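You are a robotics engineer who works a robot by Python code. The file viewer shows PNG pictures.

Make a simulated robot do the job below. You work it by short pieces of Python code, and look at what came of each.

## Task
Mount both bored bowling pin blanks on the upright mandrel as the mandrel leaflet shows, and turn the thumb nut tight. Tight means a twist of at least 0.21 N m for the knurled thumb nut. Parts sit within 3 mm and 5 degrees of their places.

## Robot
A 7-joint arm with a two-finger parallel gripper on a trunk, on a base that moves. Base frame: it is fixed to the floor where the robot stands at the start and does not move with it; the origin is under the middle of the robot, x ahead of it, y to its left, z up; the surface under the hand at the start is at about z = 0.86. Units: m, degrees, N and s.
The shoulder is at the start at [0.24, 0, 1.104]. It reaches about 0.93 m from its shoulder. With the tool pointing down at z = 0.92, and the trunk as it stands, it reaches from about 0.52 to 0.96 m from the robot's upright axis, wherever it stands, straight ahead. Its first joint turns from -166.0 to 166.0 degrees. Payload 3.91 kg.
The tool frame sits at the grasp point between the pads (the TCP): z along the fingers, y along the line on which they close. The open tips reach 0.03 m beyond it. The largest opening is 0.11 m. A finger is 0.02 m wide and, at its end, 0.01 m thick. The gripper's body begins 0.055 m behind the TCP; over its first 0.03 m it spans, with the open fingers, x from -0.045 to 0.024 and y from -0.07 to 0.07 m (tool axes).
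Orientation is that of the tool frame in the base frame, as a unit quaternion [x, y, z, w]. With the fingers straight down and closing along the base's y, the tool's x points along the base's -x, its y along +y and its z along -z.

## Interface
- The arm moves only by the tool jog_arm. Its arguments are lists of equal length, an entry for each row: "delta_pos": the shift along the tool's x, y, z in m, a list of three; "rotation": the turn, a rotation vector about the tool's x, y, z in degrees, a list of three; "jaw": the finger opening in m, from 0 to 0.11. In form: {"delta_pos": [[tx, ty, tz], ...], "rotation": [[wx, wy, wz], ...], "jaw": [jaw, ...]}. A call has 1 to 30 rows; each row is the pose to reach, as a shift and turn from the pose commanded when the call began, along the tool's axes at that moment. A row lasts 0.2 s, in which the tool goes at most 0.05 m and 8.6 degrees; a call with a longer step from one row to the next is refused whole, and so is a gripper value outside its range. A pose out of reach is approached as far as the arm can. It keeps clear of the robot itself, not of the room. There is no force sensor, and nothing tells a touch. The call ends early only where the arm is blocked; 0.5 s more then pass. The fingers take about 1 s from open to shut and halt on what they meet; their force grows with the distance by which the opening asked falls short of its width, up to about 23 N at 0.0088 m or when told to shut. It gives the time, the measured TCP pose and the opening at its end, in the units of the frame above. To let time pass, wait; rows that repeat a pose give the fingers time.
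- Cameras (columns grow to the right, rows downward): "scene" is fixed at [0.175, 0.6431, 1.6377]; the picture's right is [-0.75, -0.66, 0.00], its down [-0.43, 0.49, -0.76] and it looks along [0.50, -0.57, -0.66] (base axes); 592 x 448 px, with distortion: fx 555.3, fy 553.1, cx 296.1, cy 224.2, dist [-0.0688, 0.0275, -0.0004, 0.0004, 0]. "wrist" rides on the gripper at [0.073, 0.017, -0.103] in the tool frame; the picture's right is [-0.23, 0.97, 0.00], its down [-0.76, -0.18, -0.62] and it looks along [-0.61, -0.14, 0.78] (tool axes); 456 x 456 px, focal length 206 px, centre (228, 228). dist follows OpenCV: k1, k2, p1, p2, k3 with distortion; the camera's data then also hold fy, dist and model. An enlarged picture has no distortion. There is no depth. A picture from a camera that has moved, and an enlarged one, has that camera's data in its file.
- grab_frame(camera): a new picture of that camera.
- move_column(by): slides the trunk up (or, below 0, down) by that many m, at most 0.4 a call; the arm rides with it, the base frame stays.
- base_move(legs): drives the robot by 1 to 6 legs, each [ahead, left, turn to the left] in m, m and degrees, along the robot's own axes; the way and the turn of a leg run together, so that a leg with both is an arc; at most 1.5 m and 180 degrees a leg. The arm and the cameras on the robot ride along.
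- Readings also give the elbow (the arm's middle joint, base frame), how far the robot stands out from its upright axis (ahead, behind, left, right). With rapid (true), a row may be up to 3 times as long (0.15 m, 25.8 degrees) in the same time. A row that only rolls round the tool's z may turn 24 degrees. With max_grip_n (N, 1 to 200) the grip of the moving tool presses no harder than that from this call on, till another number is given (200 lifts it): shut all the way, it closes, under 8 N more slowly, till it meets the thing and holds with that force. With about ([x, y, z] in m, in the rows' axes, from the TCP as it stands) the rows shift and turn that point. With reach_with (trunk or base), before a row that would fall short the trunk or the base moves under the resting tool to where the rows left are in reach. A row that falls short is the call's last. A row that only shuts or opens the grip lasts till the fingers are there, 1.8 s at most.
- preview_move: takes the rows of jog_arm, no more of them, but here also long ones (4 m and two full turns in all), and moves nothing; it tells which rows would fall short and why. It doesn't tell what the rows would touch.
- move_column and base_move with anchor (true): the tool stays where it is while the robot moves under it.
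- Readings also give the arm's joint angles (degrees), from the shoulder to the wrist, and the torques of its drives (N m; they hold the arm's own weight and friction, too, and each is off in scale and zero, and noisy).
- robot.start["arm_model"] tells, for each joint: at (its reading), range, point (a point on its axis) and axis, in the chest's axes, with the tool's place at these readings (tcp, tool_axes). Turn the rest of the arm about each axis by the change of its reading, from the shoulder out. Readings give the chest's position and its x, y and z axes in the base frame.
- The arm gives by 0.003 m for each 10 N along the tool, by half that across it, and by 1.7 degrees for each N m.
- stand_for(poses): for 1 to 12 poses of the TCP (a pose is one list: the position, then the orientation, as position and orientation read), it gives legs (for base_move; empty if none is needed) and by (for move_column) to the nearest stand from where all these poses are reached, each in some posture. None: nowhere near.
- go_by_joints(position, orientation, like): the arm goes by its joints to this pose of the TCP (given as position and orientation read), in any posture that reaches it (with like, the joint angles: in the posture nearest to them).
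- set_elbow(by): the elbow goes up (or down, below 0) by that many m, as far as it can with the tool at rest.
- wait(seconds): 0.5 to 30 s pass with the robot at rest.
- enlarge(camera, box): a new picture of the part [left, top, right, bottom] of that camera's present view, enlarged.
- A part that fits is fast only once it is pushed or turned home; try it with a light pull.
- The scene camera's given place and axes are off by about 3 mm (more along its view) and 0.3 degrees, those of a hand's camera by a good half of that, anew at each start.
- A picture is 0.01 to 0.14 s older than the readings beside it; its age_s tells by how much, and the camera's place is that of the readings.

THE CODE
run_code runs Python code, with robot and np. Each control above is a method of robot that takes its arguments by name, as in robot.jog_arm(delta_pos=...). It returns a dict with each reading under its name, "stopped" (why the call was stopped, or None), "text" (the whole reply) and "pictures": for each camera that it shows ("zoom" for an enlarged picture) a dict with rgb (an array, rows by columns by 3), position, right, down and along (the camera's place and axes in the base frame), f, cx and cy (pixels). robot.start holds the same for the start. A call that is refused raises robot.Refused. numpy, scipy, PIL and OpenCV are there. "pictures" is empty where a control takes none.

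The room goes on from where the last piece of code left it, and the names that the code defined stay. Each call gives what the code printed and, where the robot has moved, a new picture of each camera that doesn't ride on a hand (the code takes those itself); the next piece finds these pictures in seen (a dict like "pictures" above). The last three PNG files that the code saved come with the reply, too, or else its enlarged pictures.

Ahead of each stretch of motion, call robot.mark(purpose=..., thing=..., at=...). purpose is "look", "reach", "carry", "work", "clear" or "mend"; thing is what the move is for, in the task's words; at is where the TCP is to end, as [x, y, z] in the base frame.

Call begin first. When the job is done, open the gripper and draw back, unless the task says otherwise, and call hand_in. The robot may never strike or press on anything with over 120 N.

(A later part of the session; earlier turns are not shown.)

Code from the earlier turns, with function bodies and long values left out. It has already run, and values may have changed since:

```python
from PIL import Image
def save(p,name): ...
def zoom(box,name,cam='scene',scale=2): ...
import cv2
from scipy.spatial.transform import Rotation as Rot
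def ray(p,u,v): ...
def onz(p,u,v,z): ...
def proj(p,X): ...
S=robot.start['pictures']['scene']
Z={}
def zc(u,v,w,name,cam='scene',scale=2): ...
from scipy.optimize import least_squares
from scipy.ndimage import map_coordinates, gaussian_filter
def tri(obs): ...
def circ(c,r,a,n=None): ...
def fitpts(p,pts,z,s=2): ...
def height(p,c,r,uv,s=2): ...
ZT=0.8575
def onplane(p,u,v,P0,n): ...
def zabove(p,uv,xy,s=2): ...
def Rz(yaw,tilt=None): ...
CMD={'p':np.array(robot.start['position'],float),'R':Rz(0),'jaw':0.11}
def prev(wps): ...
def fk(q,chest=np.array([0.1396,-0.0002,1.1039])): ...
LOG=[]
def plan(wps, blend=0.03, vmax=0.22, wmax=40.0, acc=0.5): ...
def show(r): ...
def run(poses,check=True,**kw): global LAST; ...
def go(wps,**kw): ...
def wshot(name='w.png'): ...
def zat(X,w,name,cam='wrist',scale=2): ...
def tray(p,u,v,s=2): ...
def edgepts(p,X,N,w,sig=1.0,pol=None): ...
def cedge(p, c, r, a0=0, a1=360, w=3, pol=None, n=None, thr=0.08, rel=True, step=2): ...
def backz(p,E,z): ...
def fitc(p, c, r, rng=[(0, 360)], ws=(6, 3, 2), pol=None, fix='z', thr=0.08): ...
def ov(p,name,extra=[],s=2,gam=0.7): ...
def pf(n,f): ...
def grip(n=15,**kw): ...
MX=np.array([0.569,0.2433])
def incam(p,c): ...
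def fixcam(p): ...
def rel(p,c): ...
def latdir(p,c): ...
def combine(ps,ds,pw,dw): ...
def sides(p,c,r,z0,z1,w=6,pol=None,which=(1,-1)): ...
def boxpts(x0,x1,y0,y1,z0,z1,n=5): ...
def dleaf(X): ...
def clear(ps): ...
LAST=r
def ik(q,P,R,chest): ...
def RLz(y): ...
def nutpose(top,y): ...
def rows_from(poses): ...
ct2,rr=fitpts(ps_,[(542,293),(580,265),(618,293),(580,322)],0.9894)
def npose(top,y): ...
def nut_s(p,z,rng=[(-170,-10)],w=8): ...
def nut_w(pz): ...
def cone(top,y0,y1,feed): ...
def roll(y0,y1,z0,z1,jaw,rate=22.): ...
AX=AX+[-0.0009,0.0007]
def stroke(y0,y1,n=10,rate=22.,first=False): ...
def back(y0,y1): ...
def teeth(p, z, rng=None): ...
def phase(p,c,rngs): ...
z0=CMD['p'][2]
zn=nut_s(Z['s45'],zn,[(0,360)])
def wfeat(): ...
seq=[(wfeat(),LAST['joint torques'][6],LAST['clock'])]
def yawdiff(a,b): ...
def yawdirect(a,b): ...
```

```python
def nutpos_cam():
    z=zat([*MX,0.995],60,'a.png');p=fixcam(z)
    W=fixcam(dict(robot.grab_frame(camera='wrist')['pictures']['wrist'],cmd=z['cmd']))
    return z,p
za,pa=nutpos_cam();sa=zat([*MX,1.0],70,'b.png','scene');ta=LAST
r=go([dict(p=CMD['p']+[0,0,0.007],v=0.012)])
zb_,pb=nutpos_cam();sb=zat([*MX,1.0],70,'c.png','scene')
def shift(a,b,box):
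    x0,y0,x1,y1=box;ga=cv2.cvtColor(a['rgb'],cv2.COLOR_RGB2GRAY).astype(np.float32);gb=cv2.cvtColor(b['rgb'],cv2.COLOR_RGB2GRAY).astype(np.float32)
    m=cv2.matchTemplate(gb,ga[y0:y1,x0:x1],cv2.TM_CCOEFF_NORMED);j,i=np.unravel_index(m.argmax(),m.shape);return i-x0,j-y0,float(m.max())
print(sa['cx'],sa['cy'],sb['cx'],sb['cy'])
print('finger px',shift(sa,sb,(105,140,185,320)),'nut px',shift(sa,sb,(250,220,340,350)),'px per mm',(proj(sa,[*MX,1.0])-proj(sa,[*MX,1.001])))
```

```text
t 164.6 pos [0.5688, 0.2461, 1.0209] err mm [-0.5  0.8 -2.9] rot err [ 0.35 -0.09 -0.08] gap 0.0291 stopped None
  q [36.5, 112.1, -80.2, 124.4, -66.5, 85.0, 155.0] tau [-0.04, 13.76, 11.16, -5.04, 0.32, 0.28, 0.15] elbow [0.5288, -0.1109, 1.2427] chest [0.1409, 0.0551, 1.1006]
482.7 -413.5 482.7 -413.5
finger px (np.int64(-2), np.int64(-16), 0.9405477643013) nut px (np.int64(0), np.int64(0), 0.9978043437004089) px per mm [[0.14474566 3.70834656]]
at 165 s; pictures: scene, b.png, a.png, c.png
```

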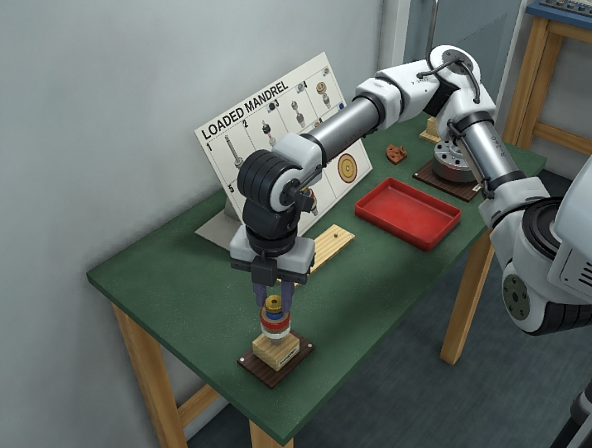

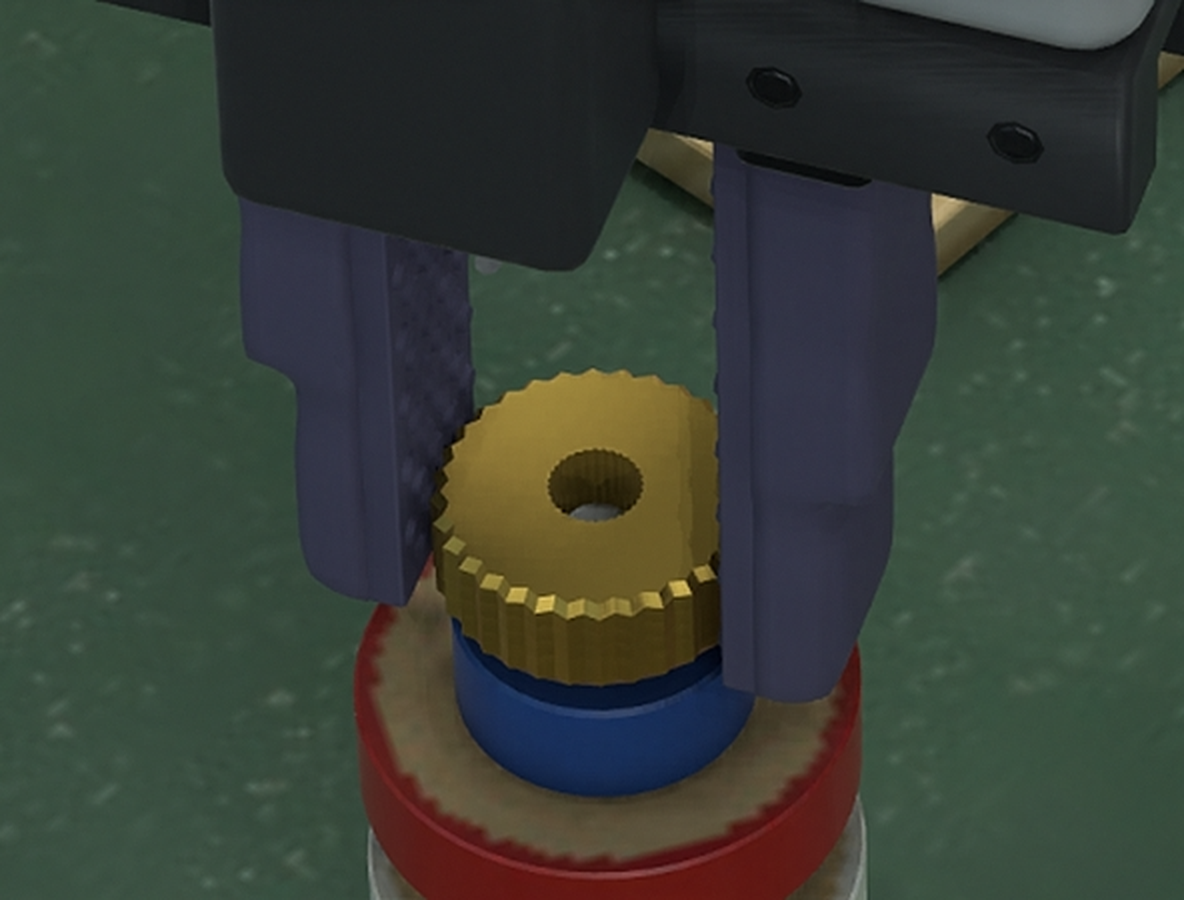

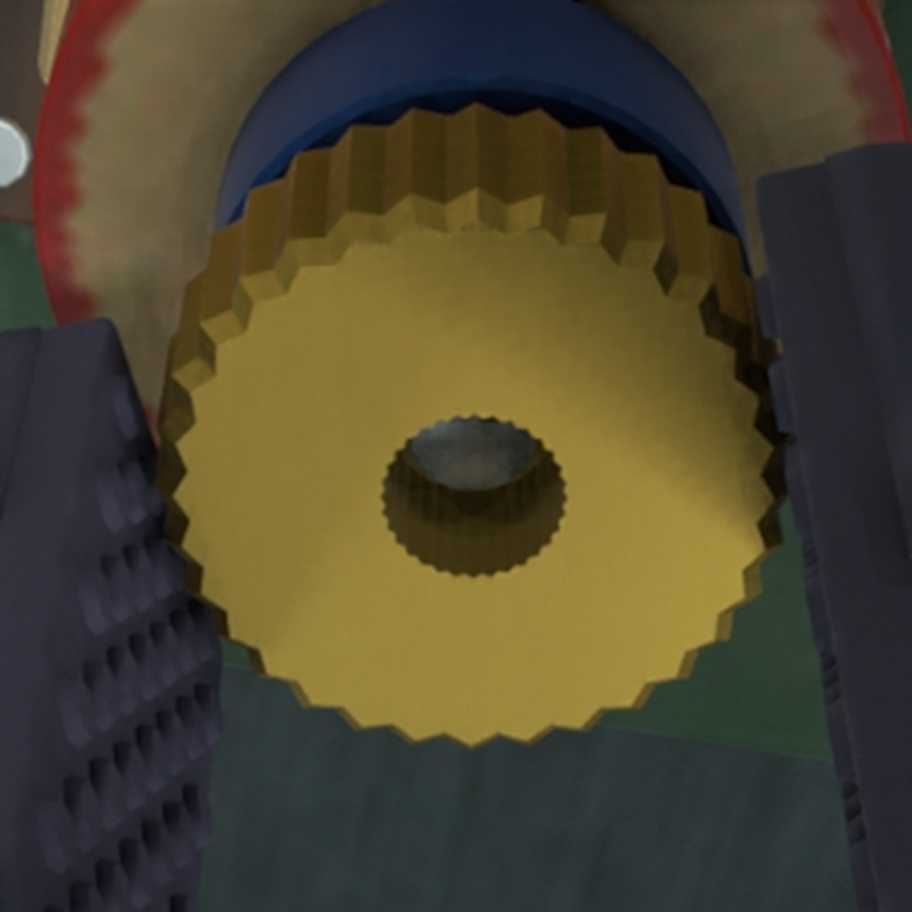

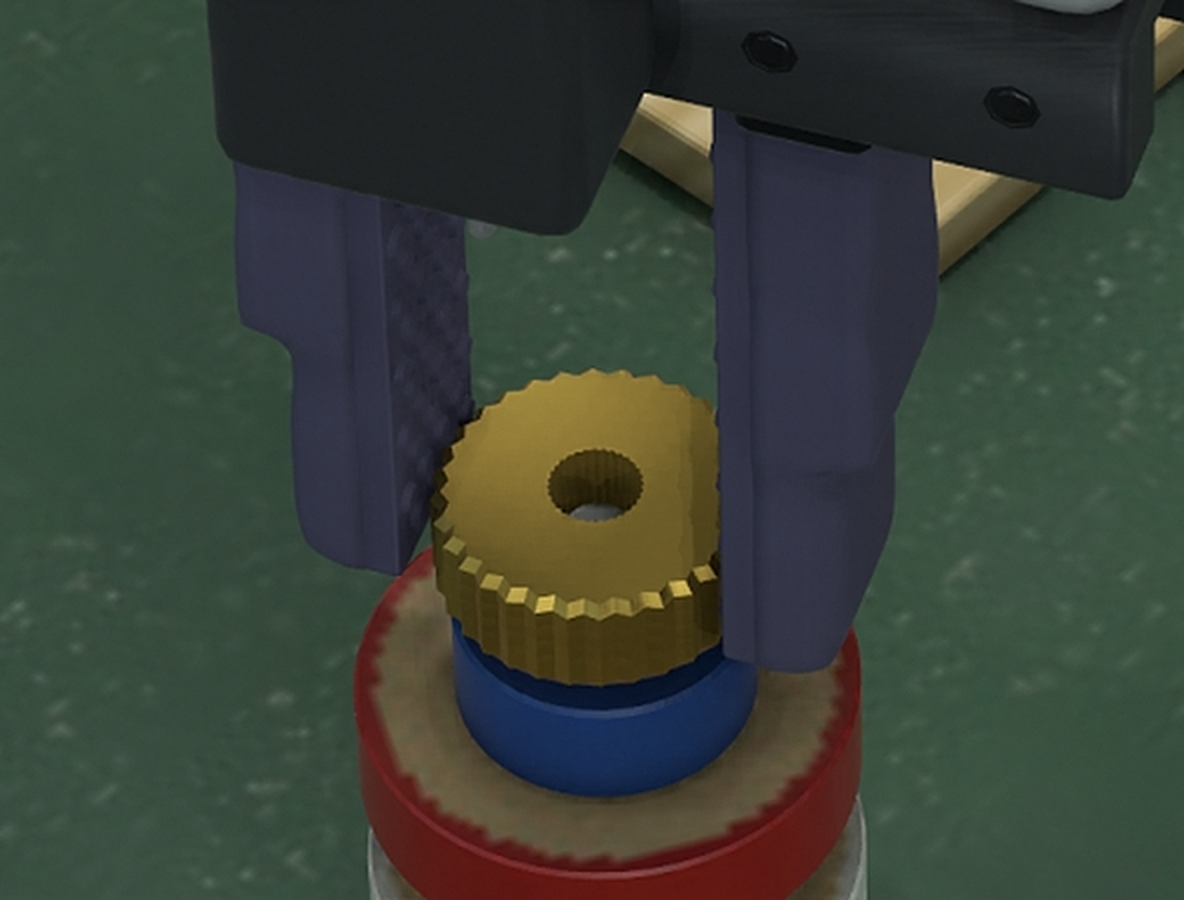

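```python
def jac(q,chest):
    p0,R0,_=fk(q,chest);J=np.zeros((6,7));P0=p0+R0.apply([0,0,0.025])
    for i in range(7):
        d=np.array(q,float);d[i]+=0.01;p1,R1,_=fk(d,chest);J[:,i]=np.r_[p1+R1.apply([0,0,0.025])-P0,(R1*R0.inv()).as_rotvec()]/np.radians(0.01)
    return J
J=jac(LAST['joint angles'],np.array(LAST['chest position']));print(J.round(3))
T=[]
for i in range(3):
    r=robot.wait(seconds=0.5);T.append(r['joint torques']);print(r['joint torques'],r['position'])
base=np.array([0.05,12.3,7.35,-3.4,0.02,-0.15,0.22])
for t in [LAST['joint torques']]+T:
    print(np.linalg.lstsq(J[:3].T[:6],(np.array(t)-base)[:6],rcond=None)[0].round(1))
print(LOG[-5]);print(LOG[-3])
```

```text
[[ 0.191  0.084 -0.014 -0.35  -0.229 -0.005  0.   ]
 [-0.327 -0.062  0.201 -0.061  0.005 -0.23   0.   ]
 [ 0.     0.149  0.323 -0.147 -0.    -0.001  0.   ]
 [-0.    -0.595  0.745 -0.399  0.021 -1.     0.002]
 [ 0.    -0.804 -0.551  0.084  0.996  0.02   0.005]
 [-1.     0.     0.376  0.913 -0.082 -0.002 -1.   ]]
[0.18, 13.9, 10.97, -4.72, 0.28, 0.22, 0.16] [0.5688, 0.2461, 1.0209]
[0.37, 13.81, 10.67, -4.52, 0.27, 0.27, 0.17] [0.5688, 0.2461, 1.0209]
[0.62, 13.66, 10.59, -4.77, 0.3, 0.26, 0.13] [0.5688, 0.2461, 1.0209]
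[-0.8 -0.5 12. ]
[-1.1 -1.1 11.8]
[-1.2 -1.6 11.1]
[-0.6 -1.7 10.8]
clock: 152.9
position: [0.5692, 0.2457, 1.0158]
orientation: [0.785, -0.62, -0.001, -0.001]
finger_gap: 0.0292
joint angles: [36.5, 113.1, -81.6, 124.6, -66.4, 83.4, 165.0]
joint torques: [-0.19, 12.47, 6.86, -3.55, 0.11, -0.32, 0.46]
elbow: [0.5244, -0.1142, 1.2475]
joints allow a turn about the tool's z of: [10.0, -340.0]
trunk travel left (down, up): [-0.616, 0.066]
robot x, y, heading: [-0.0028, 0.0549, -0.3]
stands out: [0.628, 0.34, 0.34, 0.34]
chest position: [0.1407, 0.0547, 1.1015]
chest axes: [[1.0, -0.001, 0.0001], [0.001, 1.0, 0.0], [-0.0001, 0.0, 1.0]]
clock: 159.4
position: [0.5655, 0.2457, 1.0166]
orientation: [0.859, -0.513, 0.0, -0.003]
finger_gap: 0.0291
joint angles: [36.1, 111.0, -80.4, 124.6, -67.5, 85.4, 151.1]
joint torques: [0.33, 12.65, 8.16, -3.57, -0.02, -0.09, 0.28]
elbow: [0.5306, -0.1138, 1.2368]
joints allow a turn about the tool's z of: [20.0, -330.0]
trunk travel left (down, up): [-0.616, 0.066]
robot x, y, heading: [-0.0028, 0.0549, -0.3]
stands out: [0.628, 0.34, 0.34, 0.34]
chest position: [0.1409, 0.0547, 1.101]
chest axes: [[1.0, -0.0009, -0.0002], [0.0009, 1.0, -0.0001], [0.0002, 0.0001, 1.0]]
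at 166 s; pictures: scene
```

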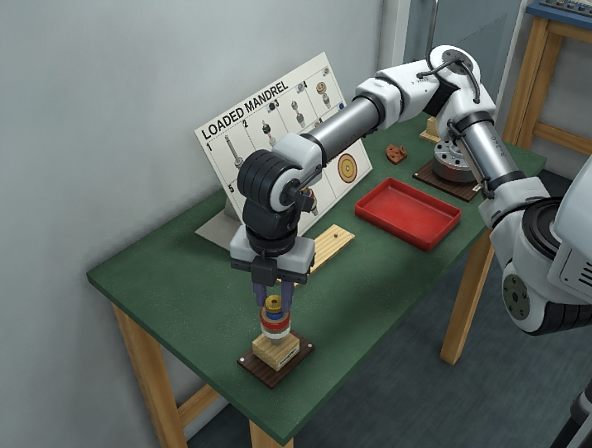

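```python
def force(r):
    J=jac(r['joint angles'],np.array(r['chest position']))
    return np.linalg.lstsq(J[:3].T[:6],(np.array(r['joint torques'])-base)[:6],rcond=None)[0].round(1)
robot.mark(purpose='work',thing='knurled thumb nut',at=[float(AX[0]),float(AX[1]),1.016])
ps=[(CMD['p'].copy(),CMD['R'],0.0)]*2+plan([dict(p=CMD['p']-[0,0,0.010],v=0.012)])
r=run(ps,max_grip_n=23);print(r['text']);print(force(r))
sc=zat([*MX,1.0],70,'c.png','scene')
print('finger px',shift(sb,sc,(105,125,185,305)))
```

```text
t 167.8 pos [0.5686, 0.2461, 1.0204] err mm [-0.7  0.8  6.6] rot err [ 0.48 -0.31 -0.01] gap 0.0289 stopped None
  q [36.4, 112.1, -80.4, 124.5, -66.8, 84.7, 155.0] tau [-0.23, 9.93, 3.19, -0.98, 0.36, -0.18, 0.16] elbow [0.527, -0.1148, 1.2414] chest [0.1394, 0.0547, 1.1018]
clock: 167.8
position: [0.5686, 0.2461, 1.0204]
orientation: [0.839, -0.545, 0.0, -0.005]
finger_gap: 0.0289
joint angles: [36.4, 112.1, -80.4, 124.5, -66.8, 84.7, 155.0]
joint torques: [-0.23, 9.93, 3.19, -0.98, 0.36, -0.18, 0.16]
elbow: [0.527, -0.1148, 1.2414]
joints allow a turn about the tool's z of: [20.0, -330.0]
trunk travel left (down, up): [-0.616, 0.066]
robot x, y, heading: [-0.0028, 0.0549, -0.3]
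stands out: [0.628, 0.34, 0.34, 0.34]
chest position: [0.1394, 0.0547, 1.1018]
chest axes: [[1.0, -0.0009, 0.0006], [0.0009, 1.0, 0.0003], [-0.0006, -0.0003, 1.0]]
[ -1.4   0.3 -13.4]
finger px (np.int64(1), np.int64(1), 0.9689631462097168)
at 168 s; pictures: scene, c.png
```

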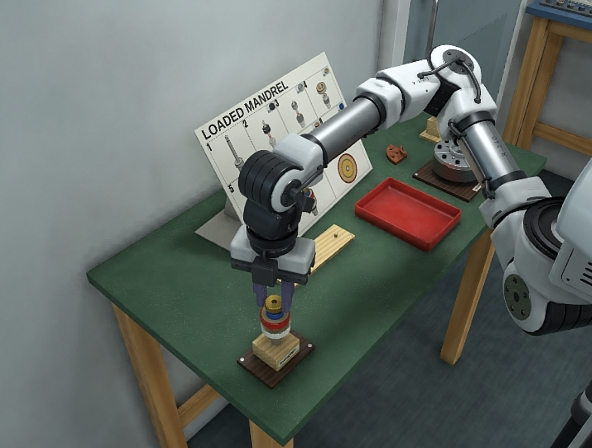

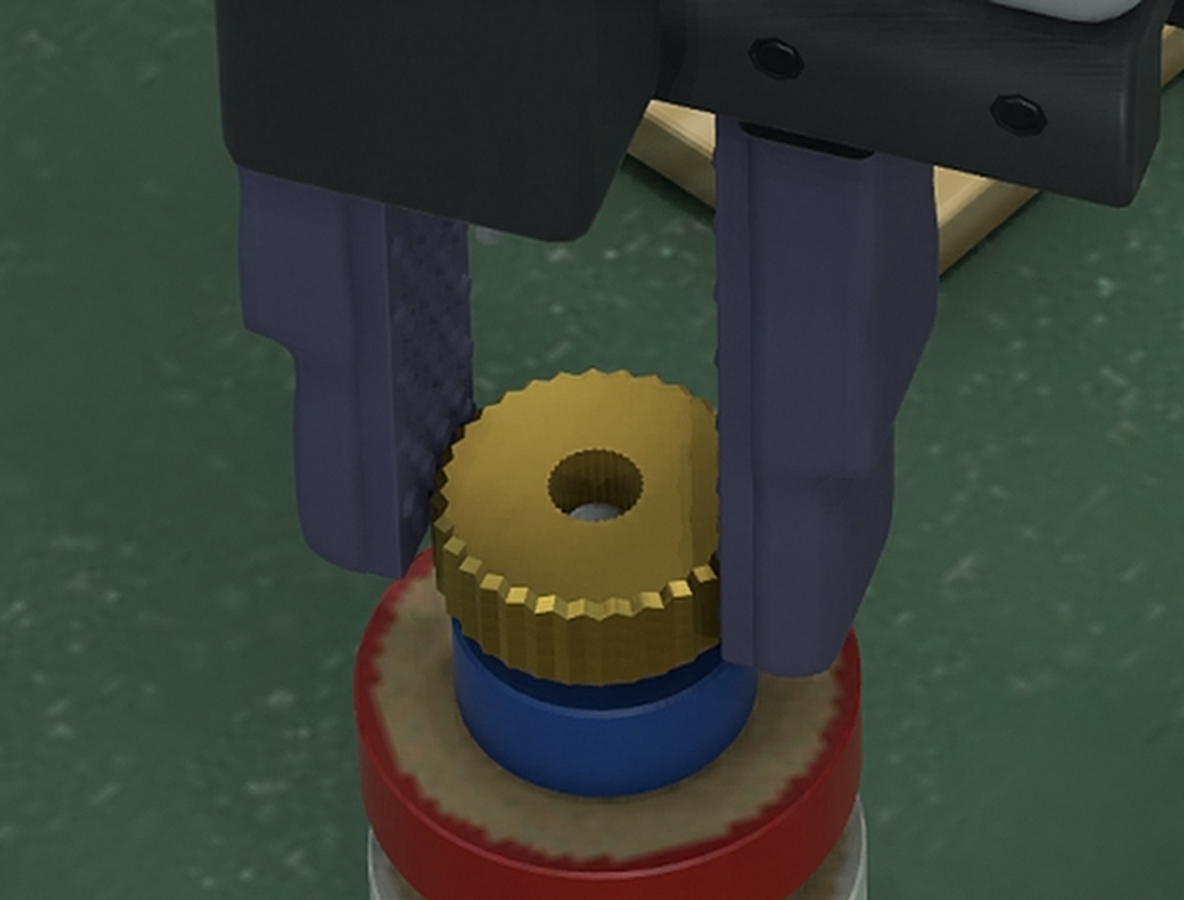

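```python
z0=1.0192
ps=[(np.array([*AX,1.0165]),Rz(-246),0.0),(np.array([*AX,z0]),Rz(-246),0.0)]+[(np.array([*AX,z0]),Rz(-246-d),0.0) for d in (1,2.5,4,5.5,7,8)]
r=run(ps,max_grip_n=23);print(force(r))
Z['s46']=zat([*MX,0.992],60,'c.png','scene');zn=nut_s(Z['s46'],zn,[(0,360)]);print(phase(Z['s46'],[*ct2[:2],0.9951],[(150,215)]),teeth(Z['s46'],zn))
```

```text
t 170.2 pos [0.5672, 0.2463, 1.0194] err mm [-2.1  1.   0.2] rot err [ 0.14 -0.39  0.67] gap 0.029 stopped None
  q [36.3, 112.7, -80.8, 124.5, -66.5, 84.3, 162.1] tau [-0.5, 11.58, 6.11, -3.34, 0.02, -0.13, 0.46] elbow [0.5312, -0.1121, 1.2466] chest [0.1399, 0.0562, 1.1016]
[ 0.7  1.4 -4.4]
scene: nut top z 995.12 lateral 0.07 res 0.035 154
(4.45, np.float64(2.77)) (36, 3.45)
at 170 s; pictures: scene, c.png
```

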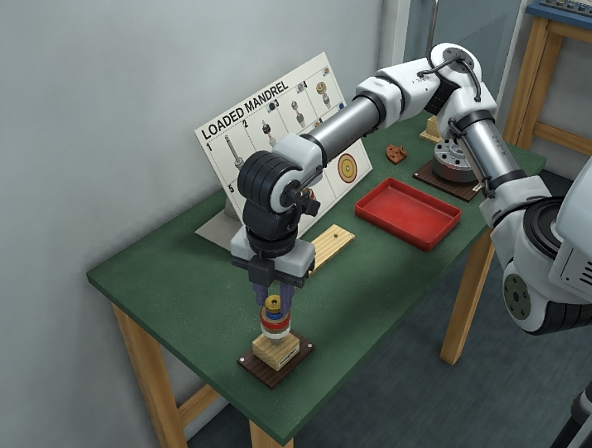

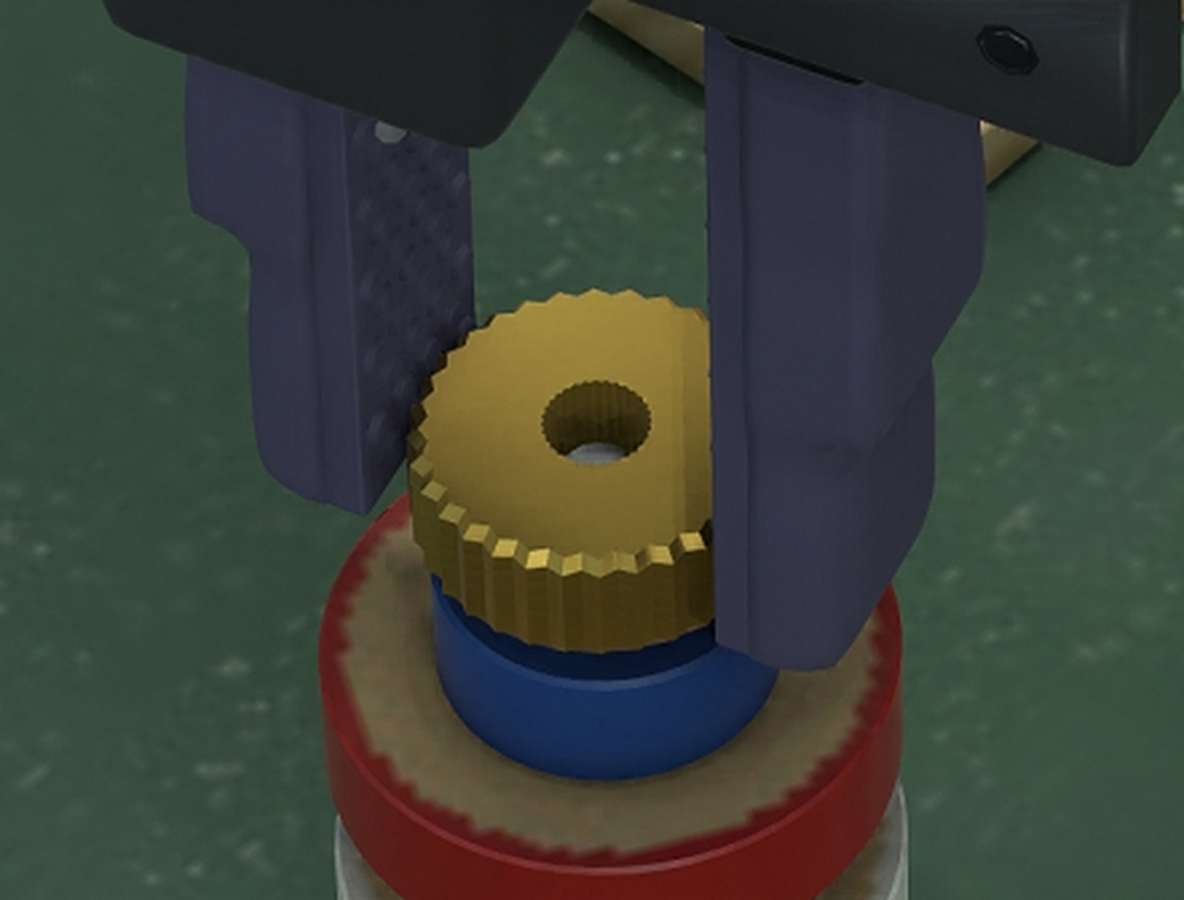

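```python
sa=zat([*MX,1.0],70,'b.png','scene')
r=go([dict(p=CMD['p']-[0,0,0.010],v=0.010)],max_grip_n=23);print(force(r))
sc=zat([*MX,1.0],70,'c.png','scene')
print('finger px',shift(sa,sc,(105,110,185,290)))
r=robot.wait(seconds=0.5);print(force(r),r['joint torques'],r['position'],r['finger_gap'])
```

```text
t 171.7 pos [0.5681, 0.2465, 1.0133] err mm [-1.2  1.2  4.1] rot err [ 0.23 -0.46  0.51] gap 0.0293 stopped None
  q [36.2, 112.4, -81.6, 124.9, -67.3, 83.6, 162.6] tau [-0.19, 10.18, 2.85, -1.33, 0.21, -0.1, 0.35] elbow [0.5242, -0.1128, 1.2438] chest [0.1395, 0.056, 1.1017]
[ -0.4   0.2 -14. ]
finger px (np.int64(1), np.int64(20), 0.9503342509269714)
[ -0.9   0.1 -13.2] [-0.12, 10.01, 3.2, -1.21, 0.26, -0.1, 0.3] [0.5681, 0.2465, 1.0133] 0.0291
at 172 s; pictures: scene, b.png, c.png
```

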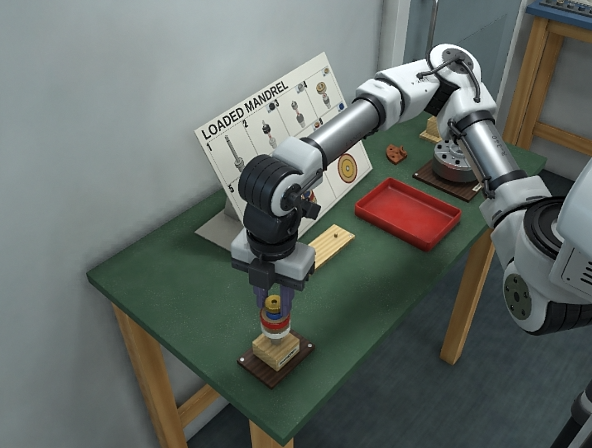

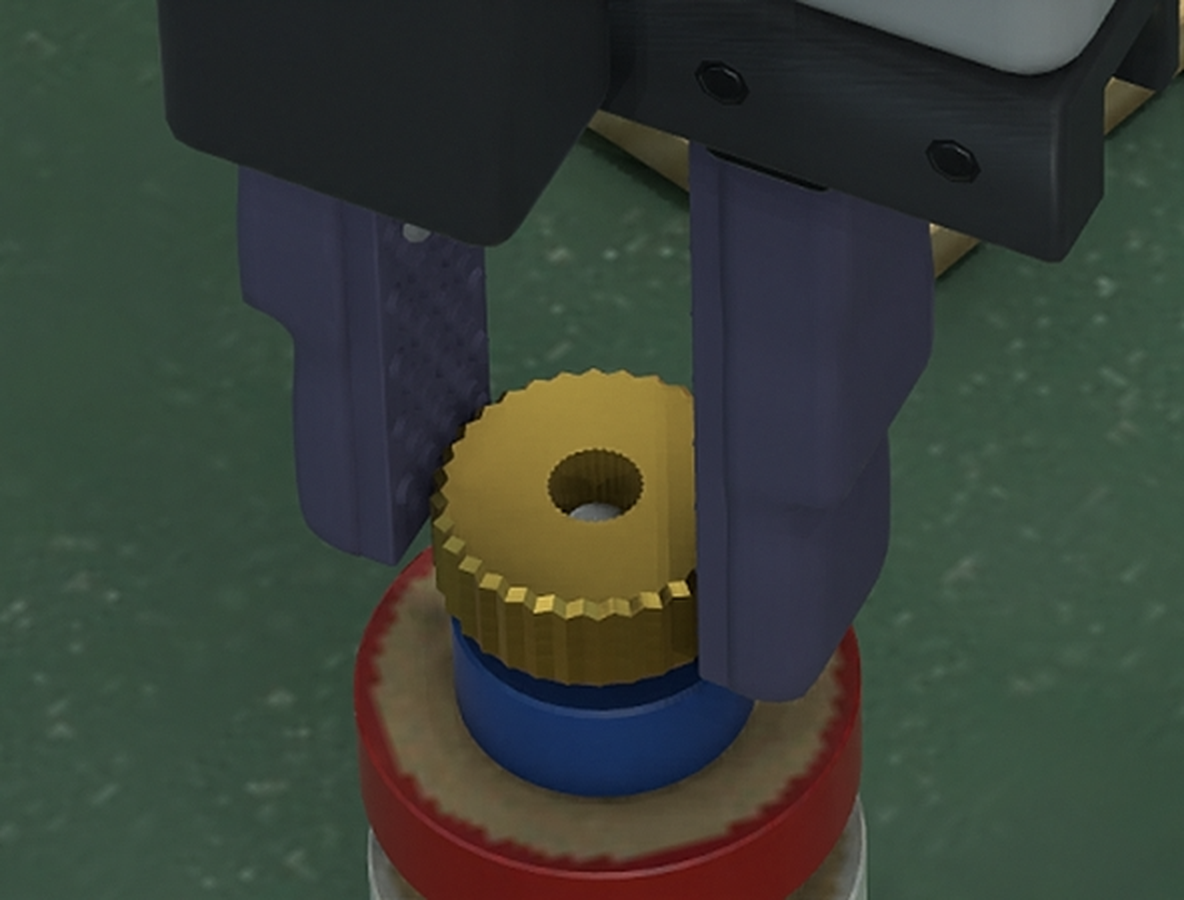

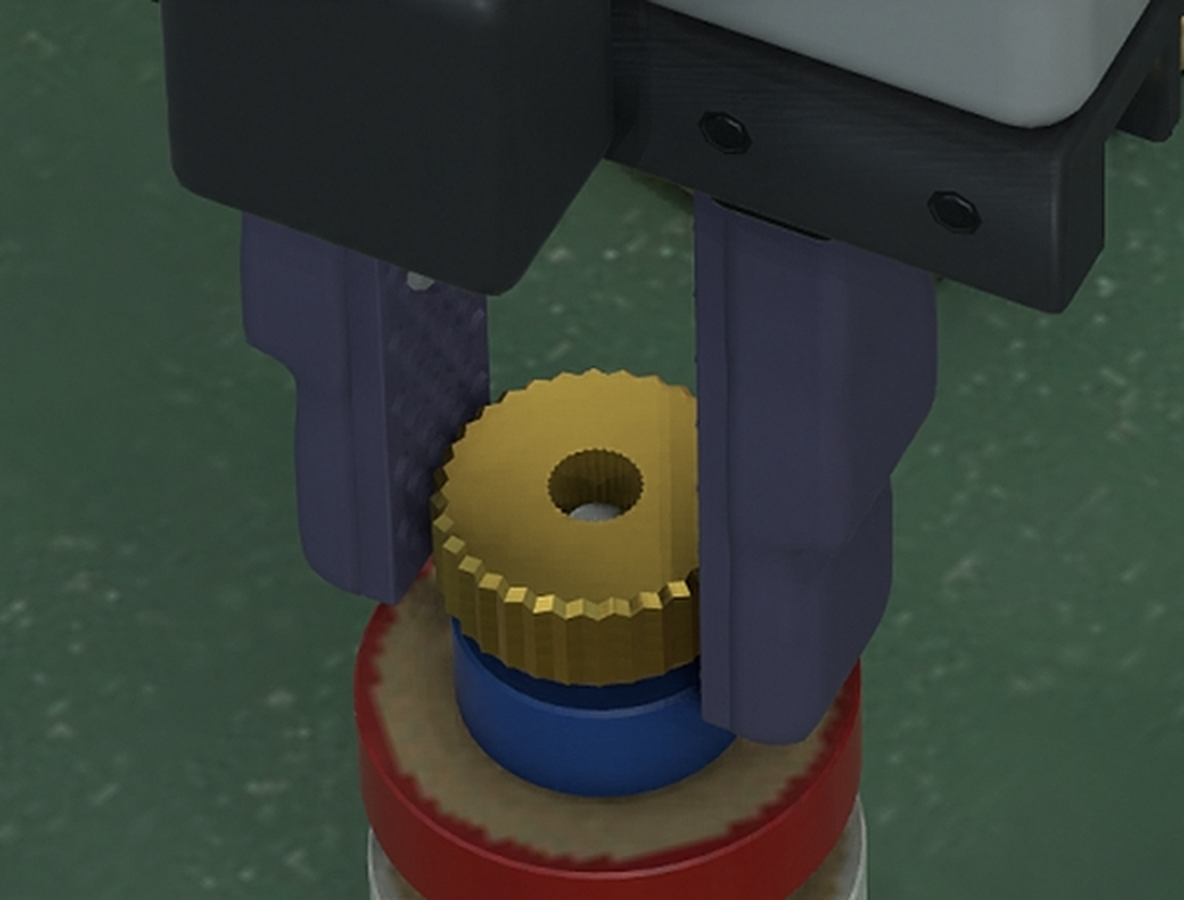

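```python
def nutstate(name='c.png'):
    s=zat([*MX,0.992],60,name,'scene');z=nut_s(s,0.9951,[(0,360)]);print('knurl phase',phase(s,[*ct2[:2],0.9951],[(150,215)])[0],teeth(s,0.9951)[1]);return s
nutstate('b.png')
z0=1.0148
run([(np.array([*AX,1.013]),Rz(-254),0.0),(np.array([*AX,1.013]),Rz(-254),0.038)]+roll(-254,-155,1.013,z0,0.038))
r=run([(np.array([*AX,z0]),Rz(y),0.0) for y in (-155,-155,-166,-189,-212,-232,-240,-243,-245)],max_grip_n=200);print(force(r))
Z['s47']=nutstate()
```

```text
scene: nut top z 995.12 lateral 0.07 res 0.041 155
knurl phase 4.3 3.36
t 174.4 pos [0.5683, 0.2466, 1.0138] err mm [-1.   1.3 -1. ] rot err [0.09 0.14 0.41] gap 0.0378 stopped None
  q [33.5, 99.8, -75.2, 124.4, -73.4, 96.2, 67.7] tau [0.4, 13.44, 7.81, -2.13, 0.04, -0.11, 0.26] elbow [0.5526, -0.1112, 1.1689] chest [0.1388, 0.0551, 1.1009]
t 177.4 pos [0.5682, 0.2465, 1.0136] err mm [-1.1  1.2 -1.2] rot err [ 0.1  -0.06  0.42] gap 0.0291 stopped None
  q [36.1, 111.4, -80.8, 124.6, -67.3, 85.0, 153.8] tau [0.5, 12.58, 8.38, -3.78, -0.13, -0.17, 0.38] elbow [0.5294, -0.1134, 1.2346] chest [0.139, 0.0551, 1.101]
[ 0.3 -0.5  3. ]
scene: nut top z 995.11 lateral 0.07 res 0.031 172
knurl phase 2.28 1.65
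at 177 s; pictures: scene, b.png, c.png
```

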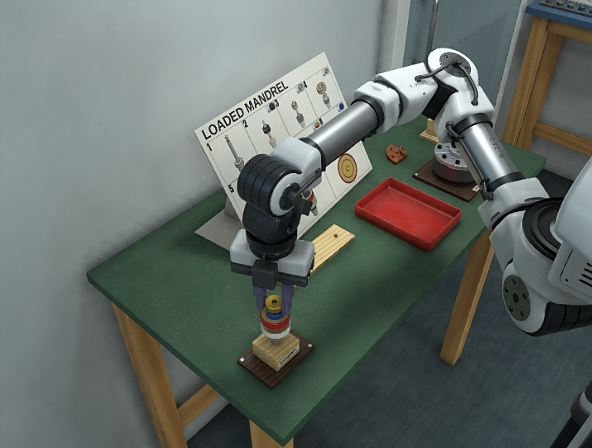

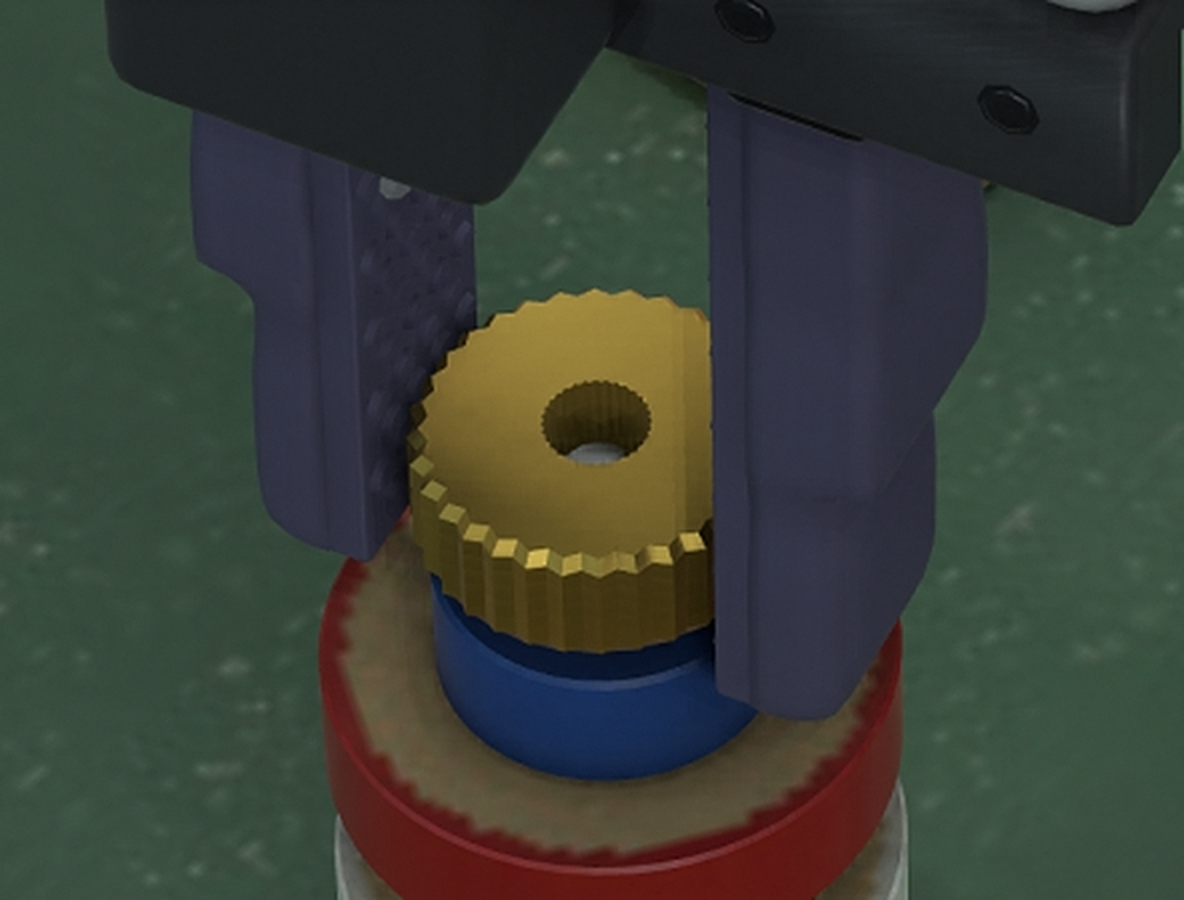

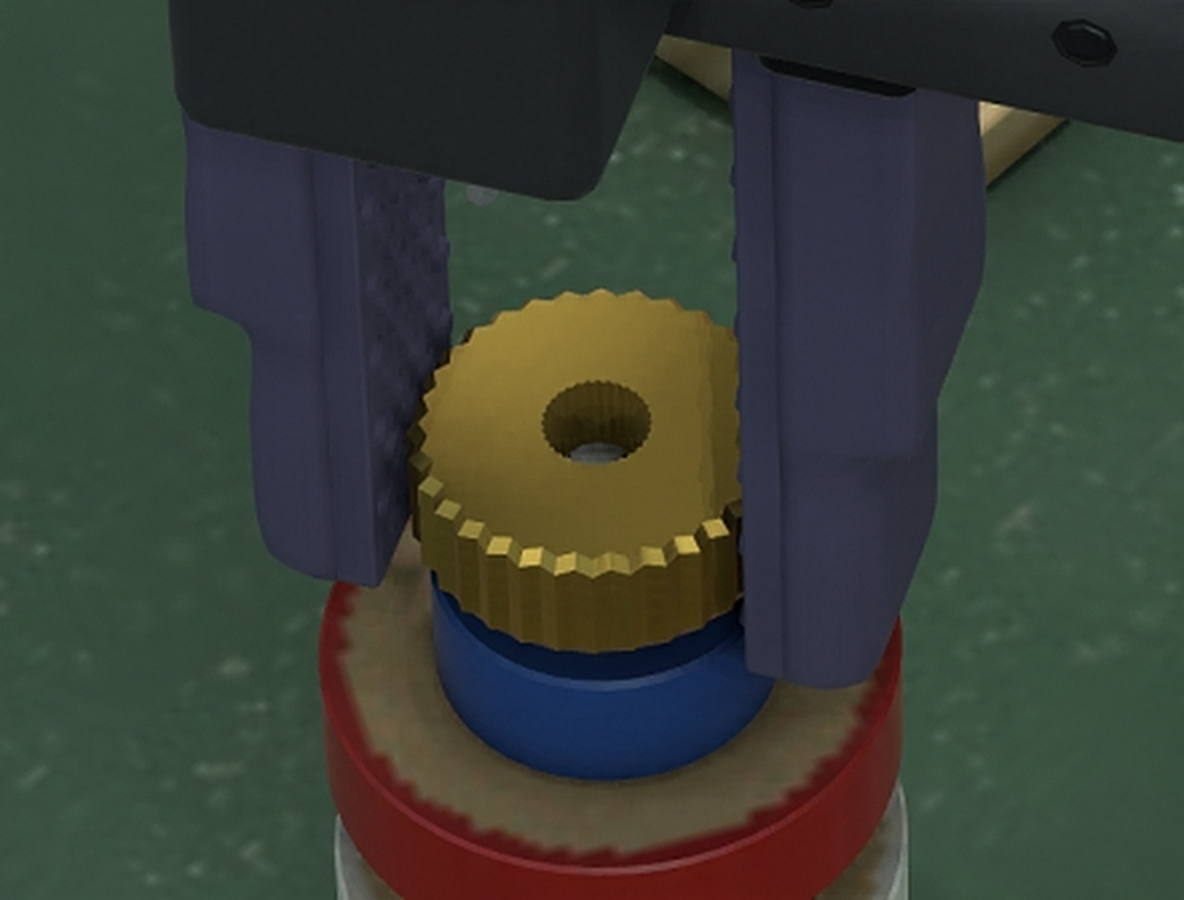

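```python
robot.mark(purpose='clear',thing='knurled thumb nut',at=[0.56,0.20,1.14])
run([(CMD['p'].copy(),CMD['R'],0.05)],check=False)
r=go([dict(p=[*AX,1.075],v=0.15,b=0.025),dict(p=[0.56,0.20,1.14])])
Z['s48']=nutstate('b.png')
Z['s49']=zat([*MX,0.945],100,'c.png','scene')
for n,z,rr,rng in [('red',0.9673,0.0233,[(-120,120)]),('white',0.9432,0.0233,[(-85,85)]),('blue',0.9792,0.014,[(-50,50)])]:
    pf(n,fitc(Z['s49'],[*ct2[:2],z],rr,rng,ws=(3,2),fix='zr'))
fin=robot.grab_frame(camera='scene')['pictures']['scene']
Image.fromarray(np.hstack([S['rgb'],fin['rgb']])).save('a.png')
```

```text
t 178.6 pos [0.5666, 0.2468, 1.0168] err mm [-2.7  1.5  2. ] rot err [ 0.19 -0.12  0.32] gap 0.0499 stopped None
  q [36.1, 111.5, -80.7, 124.5, -67.2, 85.1, 153.8] tau [0.13, 12.22, 7.35, -3.38, -0.01, -0.05, 0.22] elbow [0.5294, -0.1134, 1.2346] chest [0.1388, 0.0551, 1.1011]
t 180.3 pos [0.5571, 0.2005, 1.1418] err mm [-2.9  0.5  1.8] rot err [ 0.29 -0.18  0.32] gap 0.0499 stopped None
  q [43.1, 113.2, -61.8, 118.9, -55.6, 100.7, 149.7] tau [-0.48, 12.05, 7.0, -4.88, 0.04, 0.01, 0.25] elbow [0.4973, -0.1434, 1.2603] chest [0.1401, 0.0545, 1.101]
scene: nut top z 995.11 lateral 0.07 res 0.029 154
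knurl phase 2.35 1.69
red [569.16 242.66 967.3 ] D 46.6 res 0.057 117
white [569.6  242.66 943.2 ] D 46.6 res 0.084 41
blue [569.51 242.31 979.2 ] D 28.0 res 0.045 50
at 180 s; pictures: scene, b.png, c.png, a.png
```

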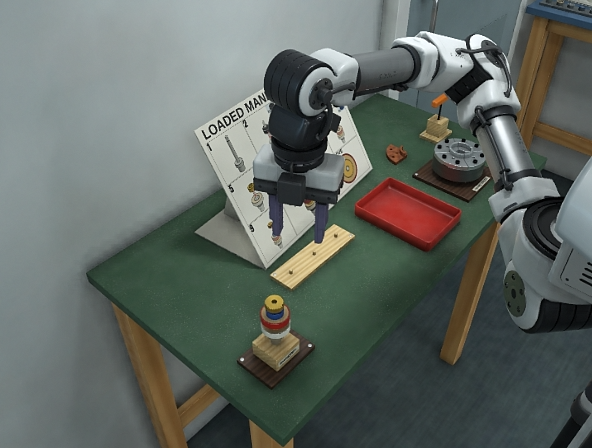

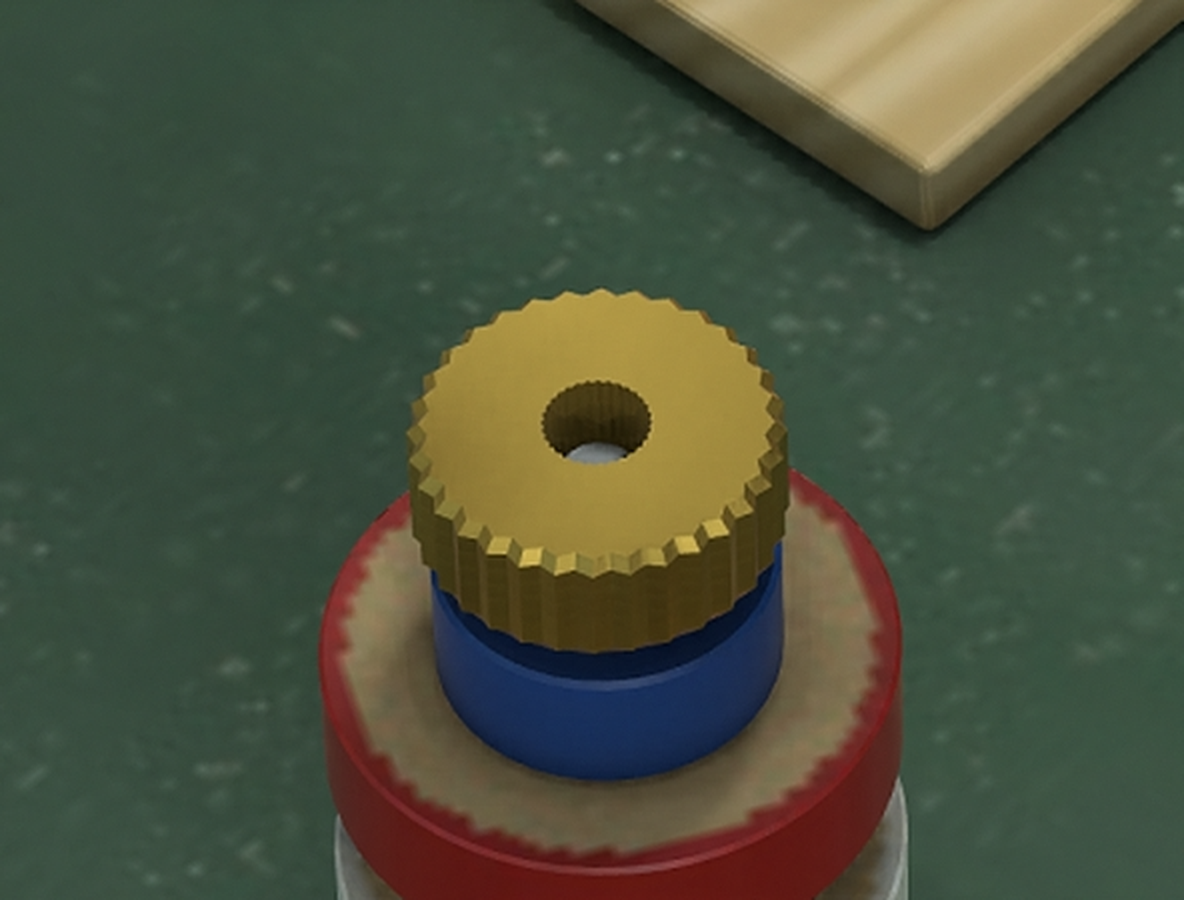

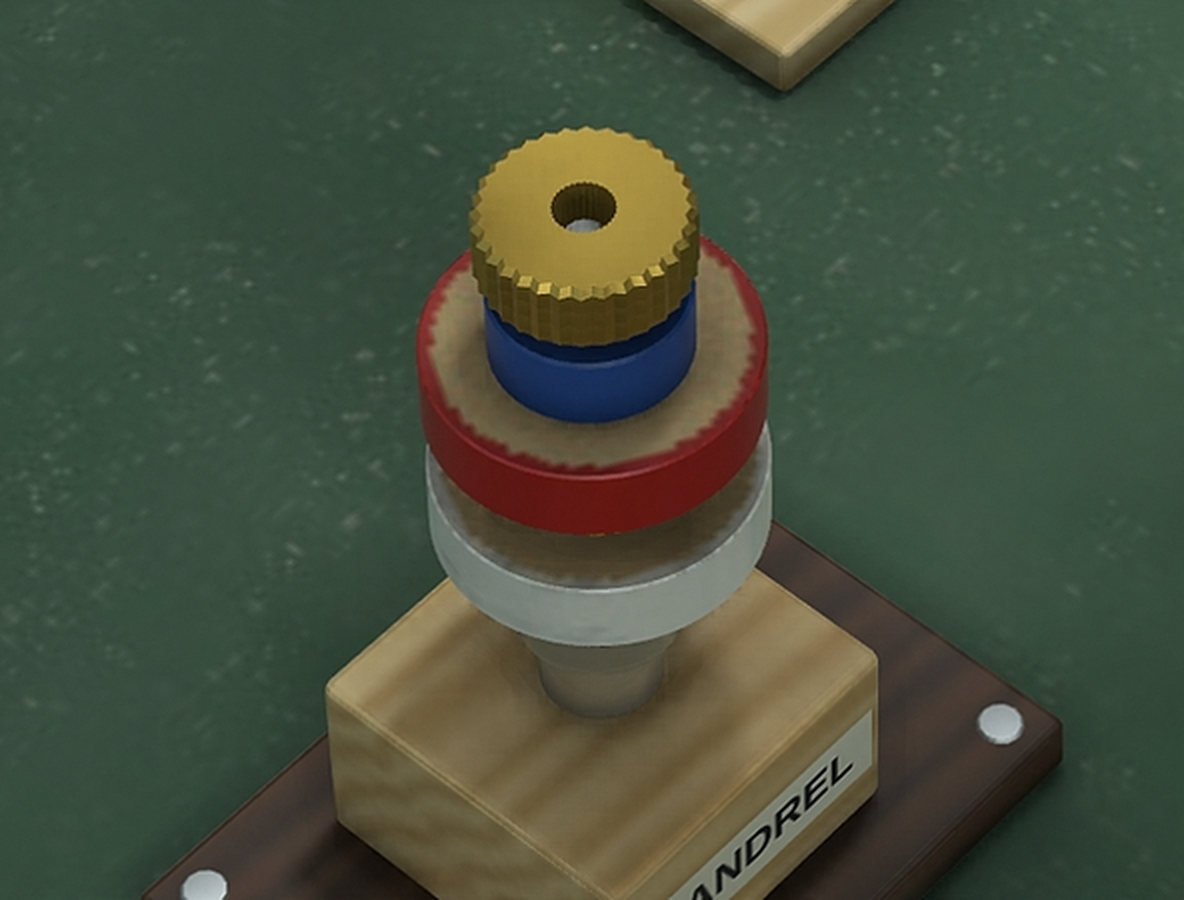

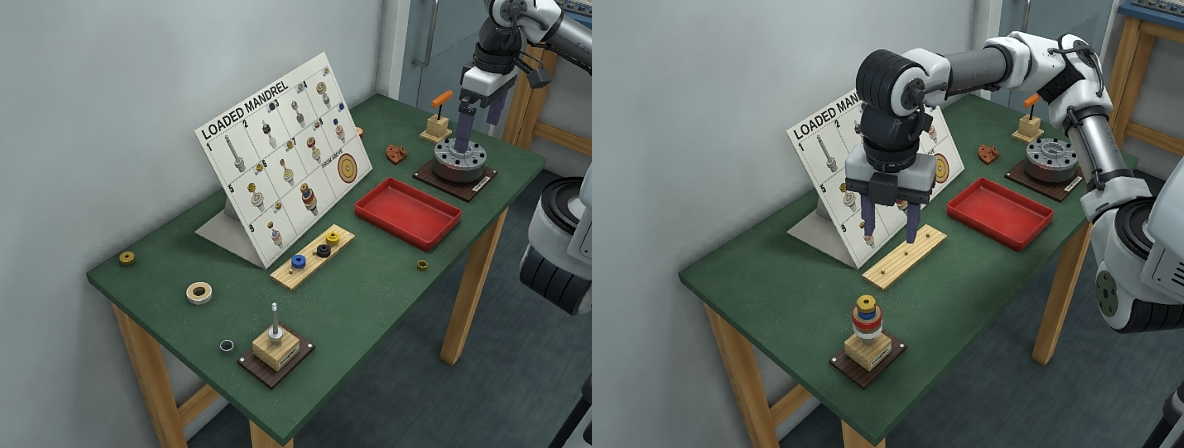

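Request:
hand_in()

```text
Handed in.
```

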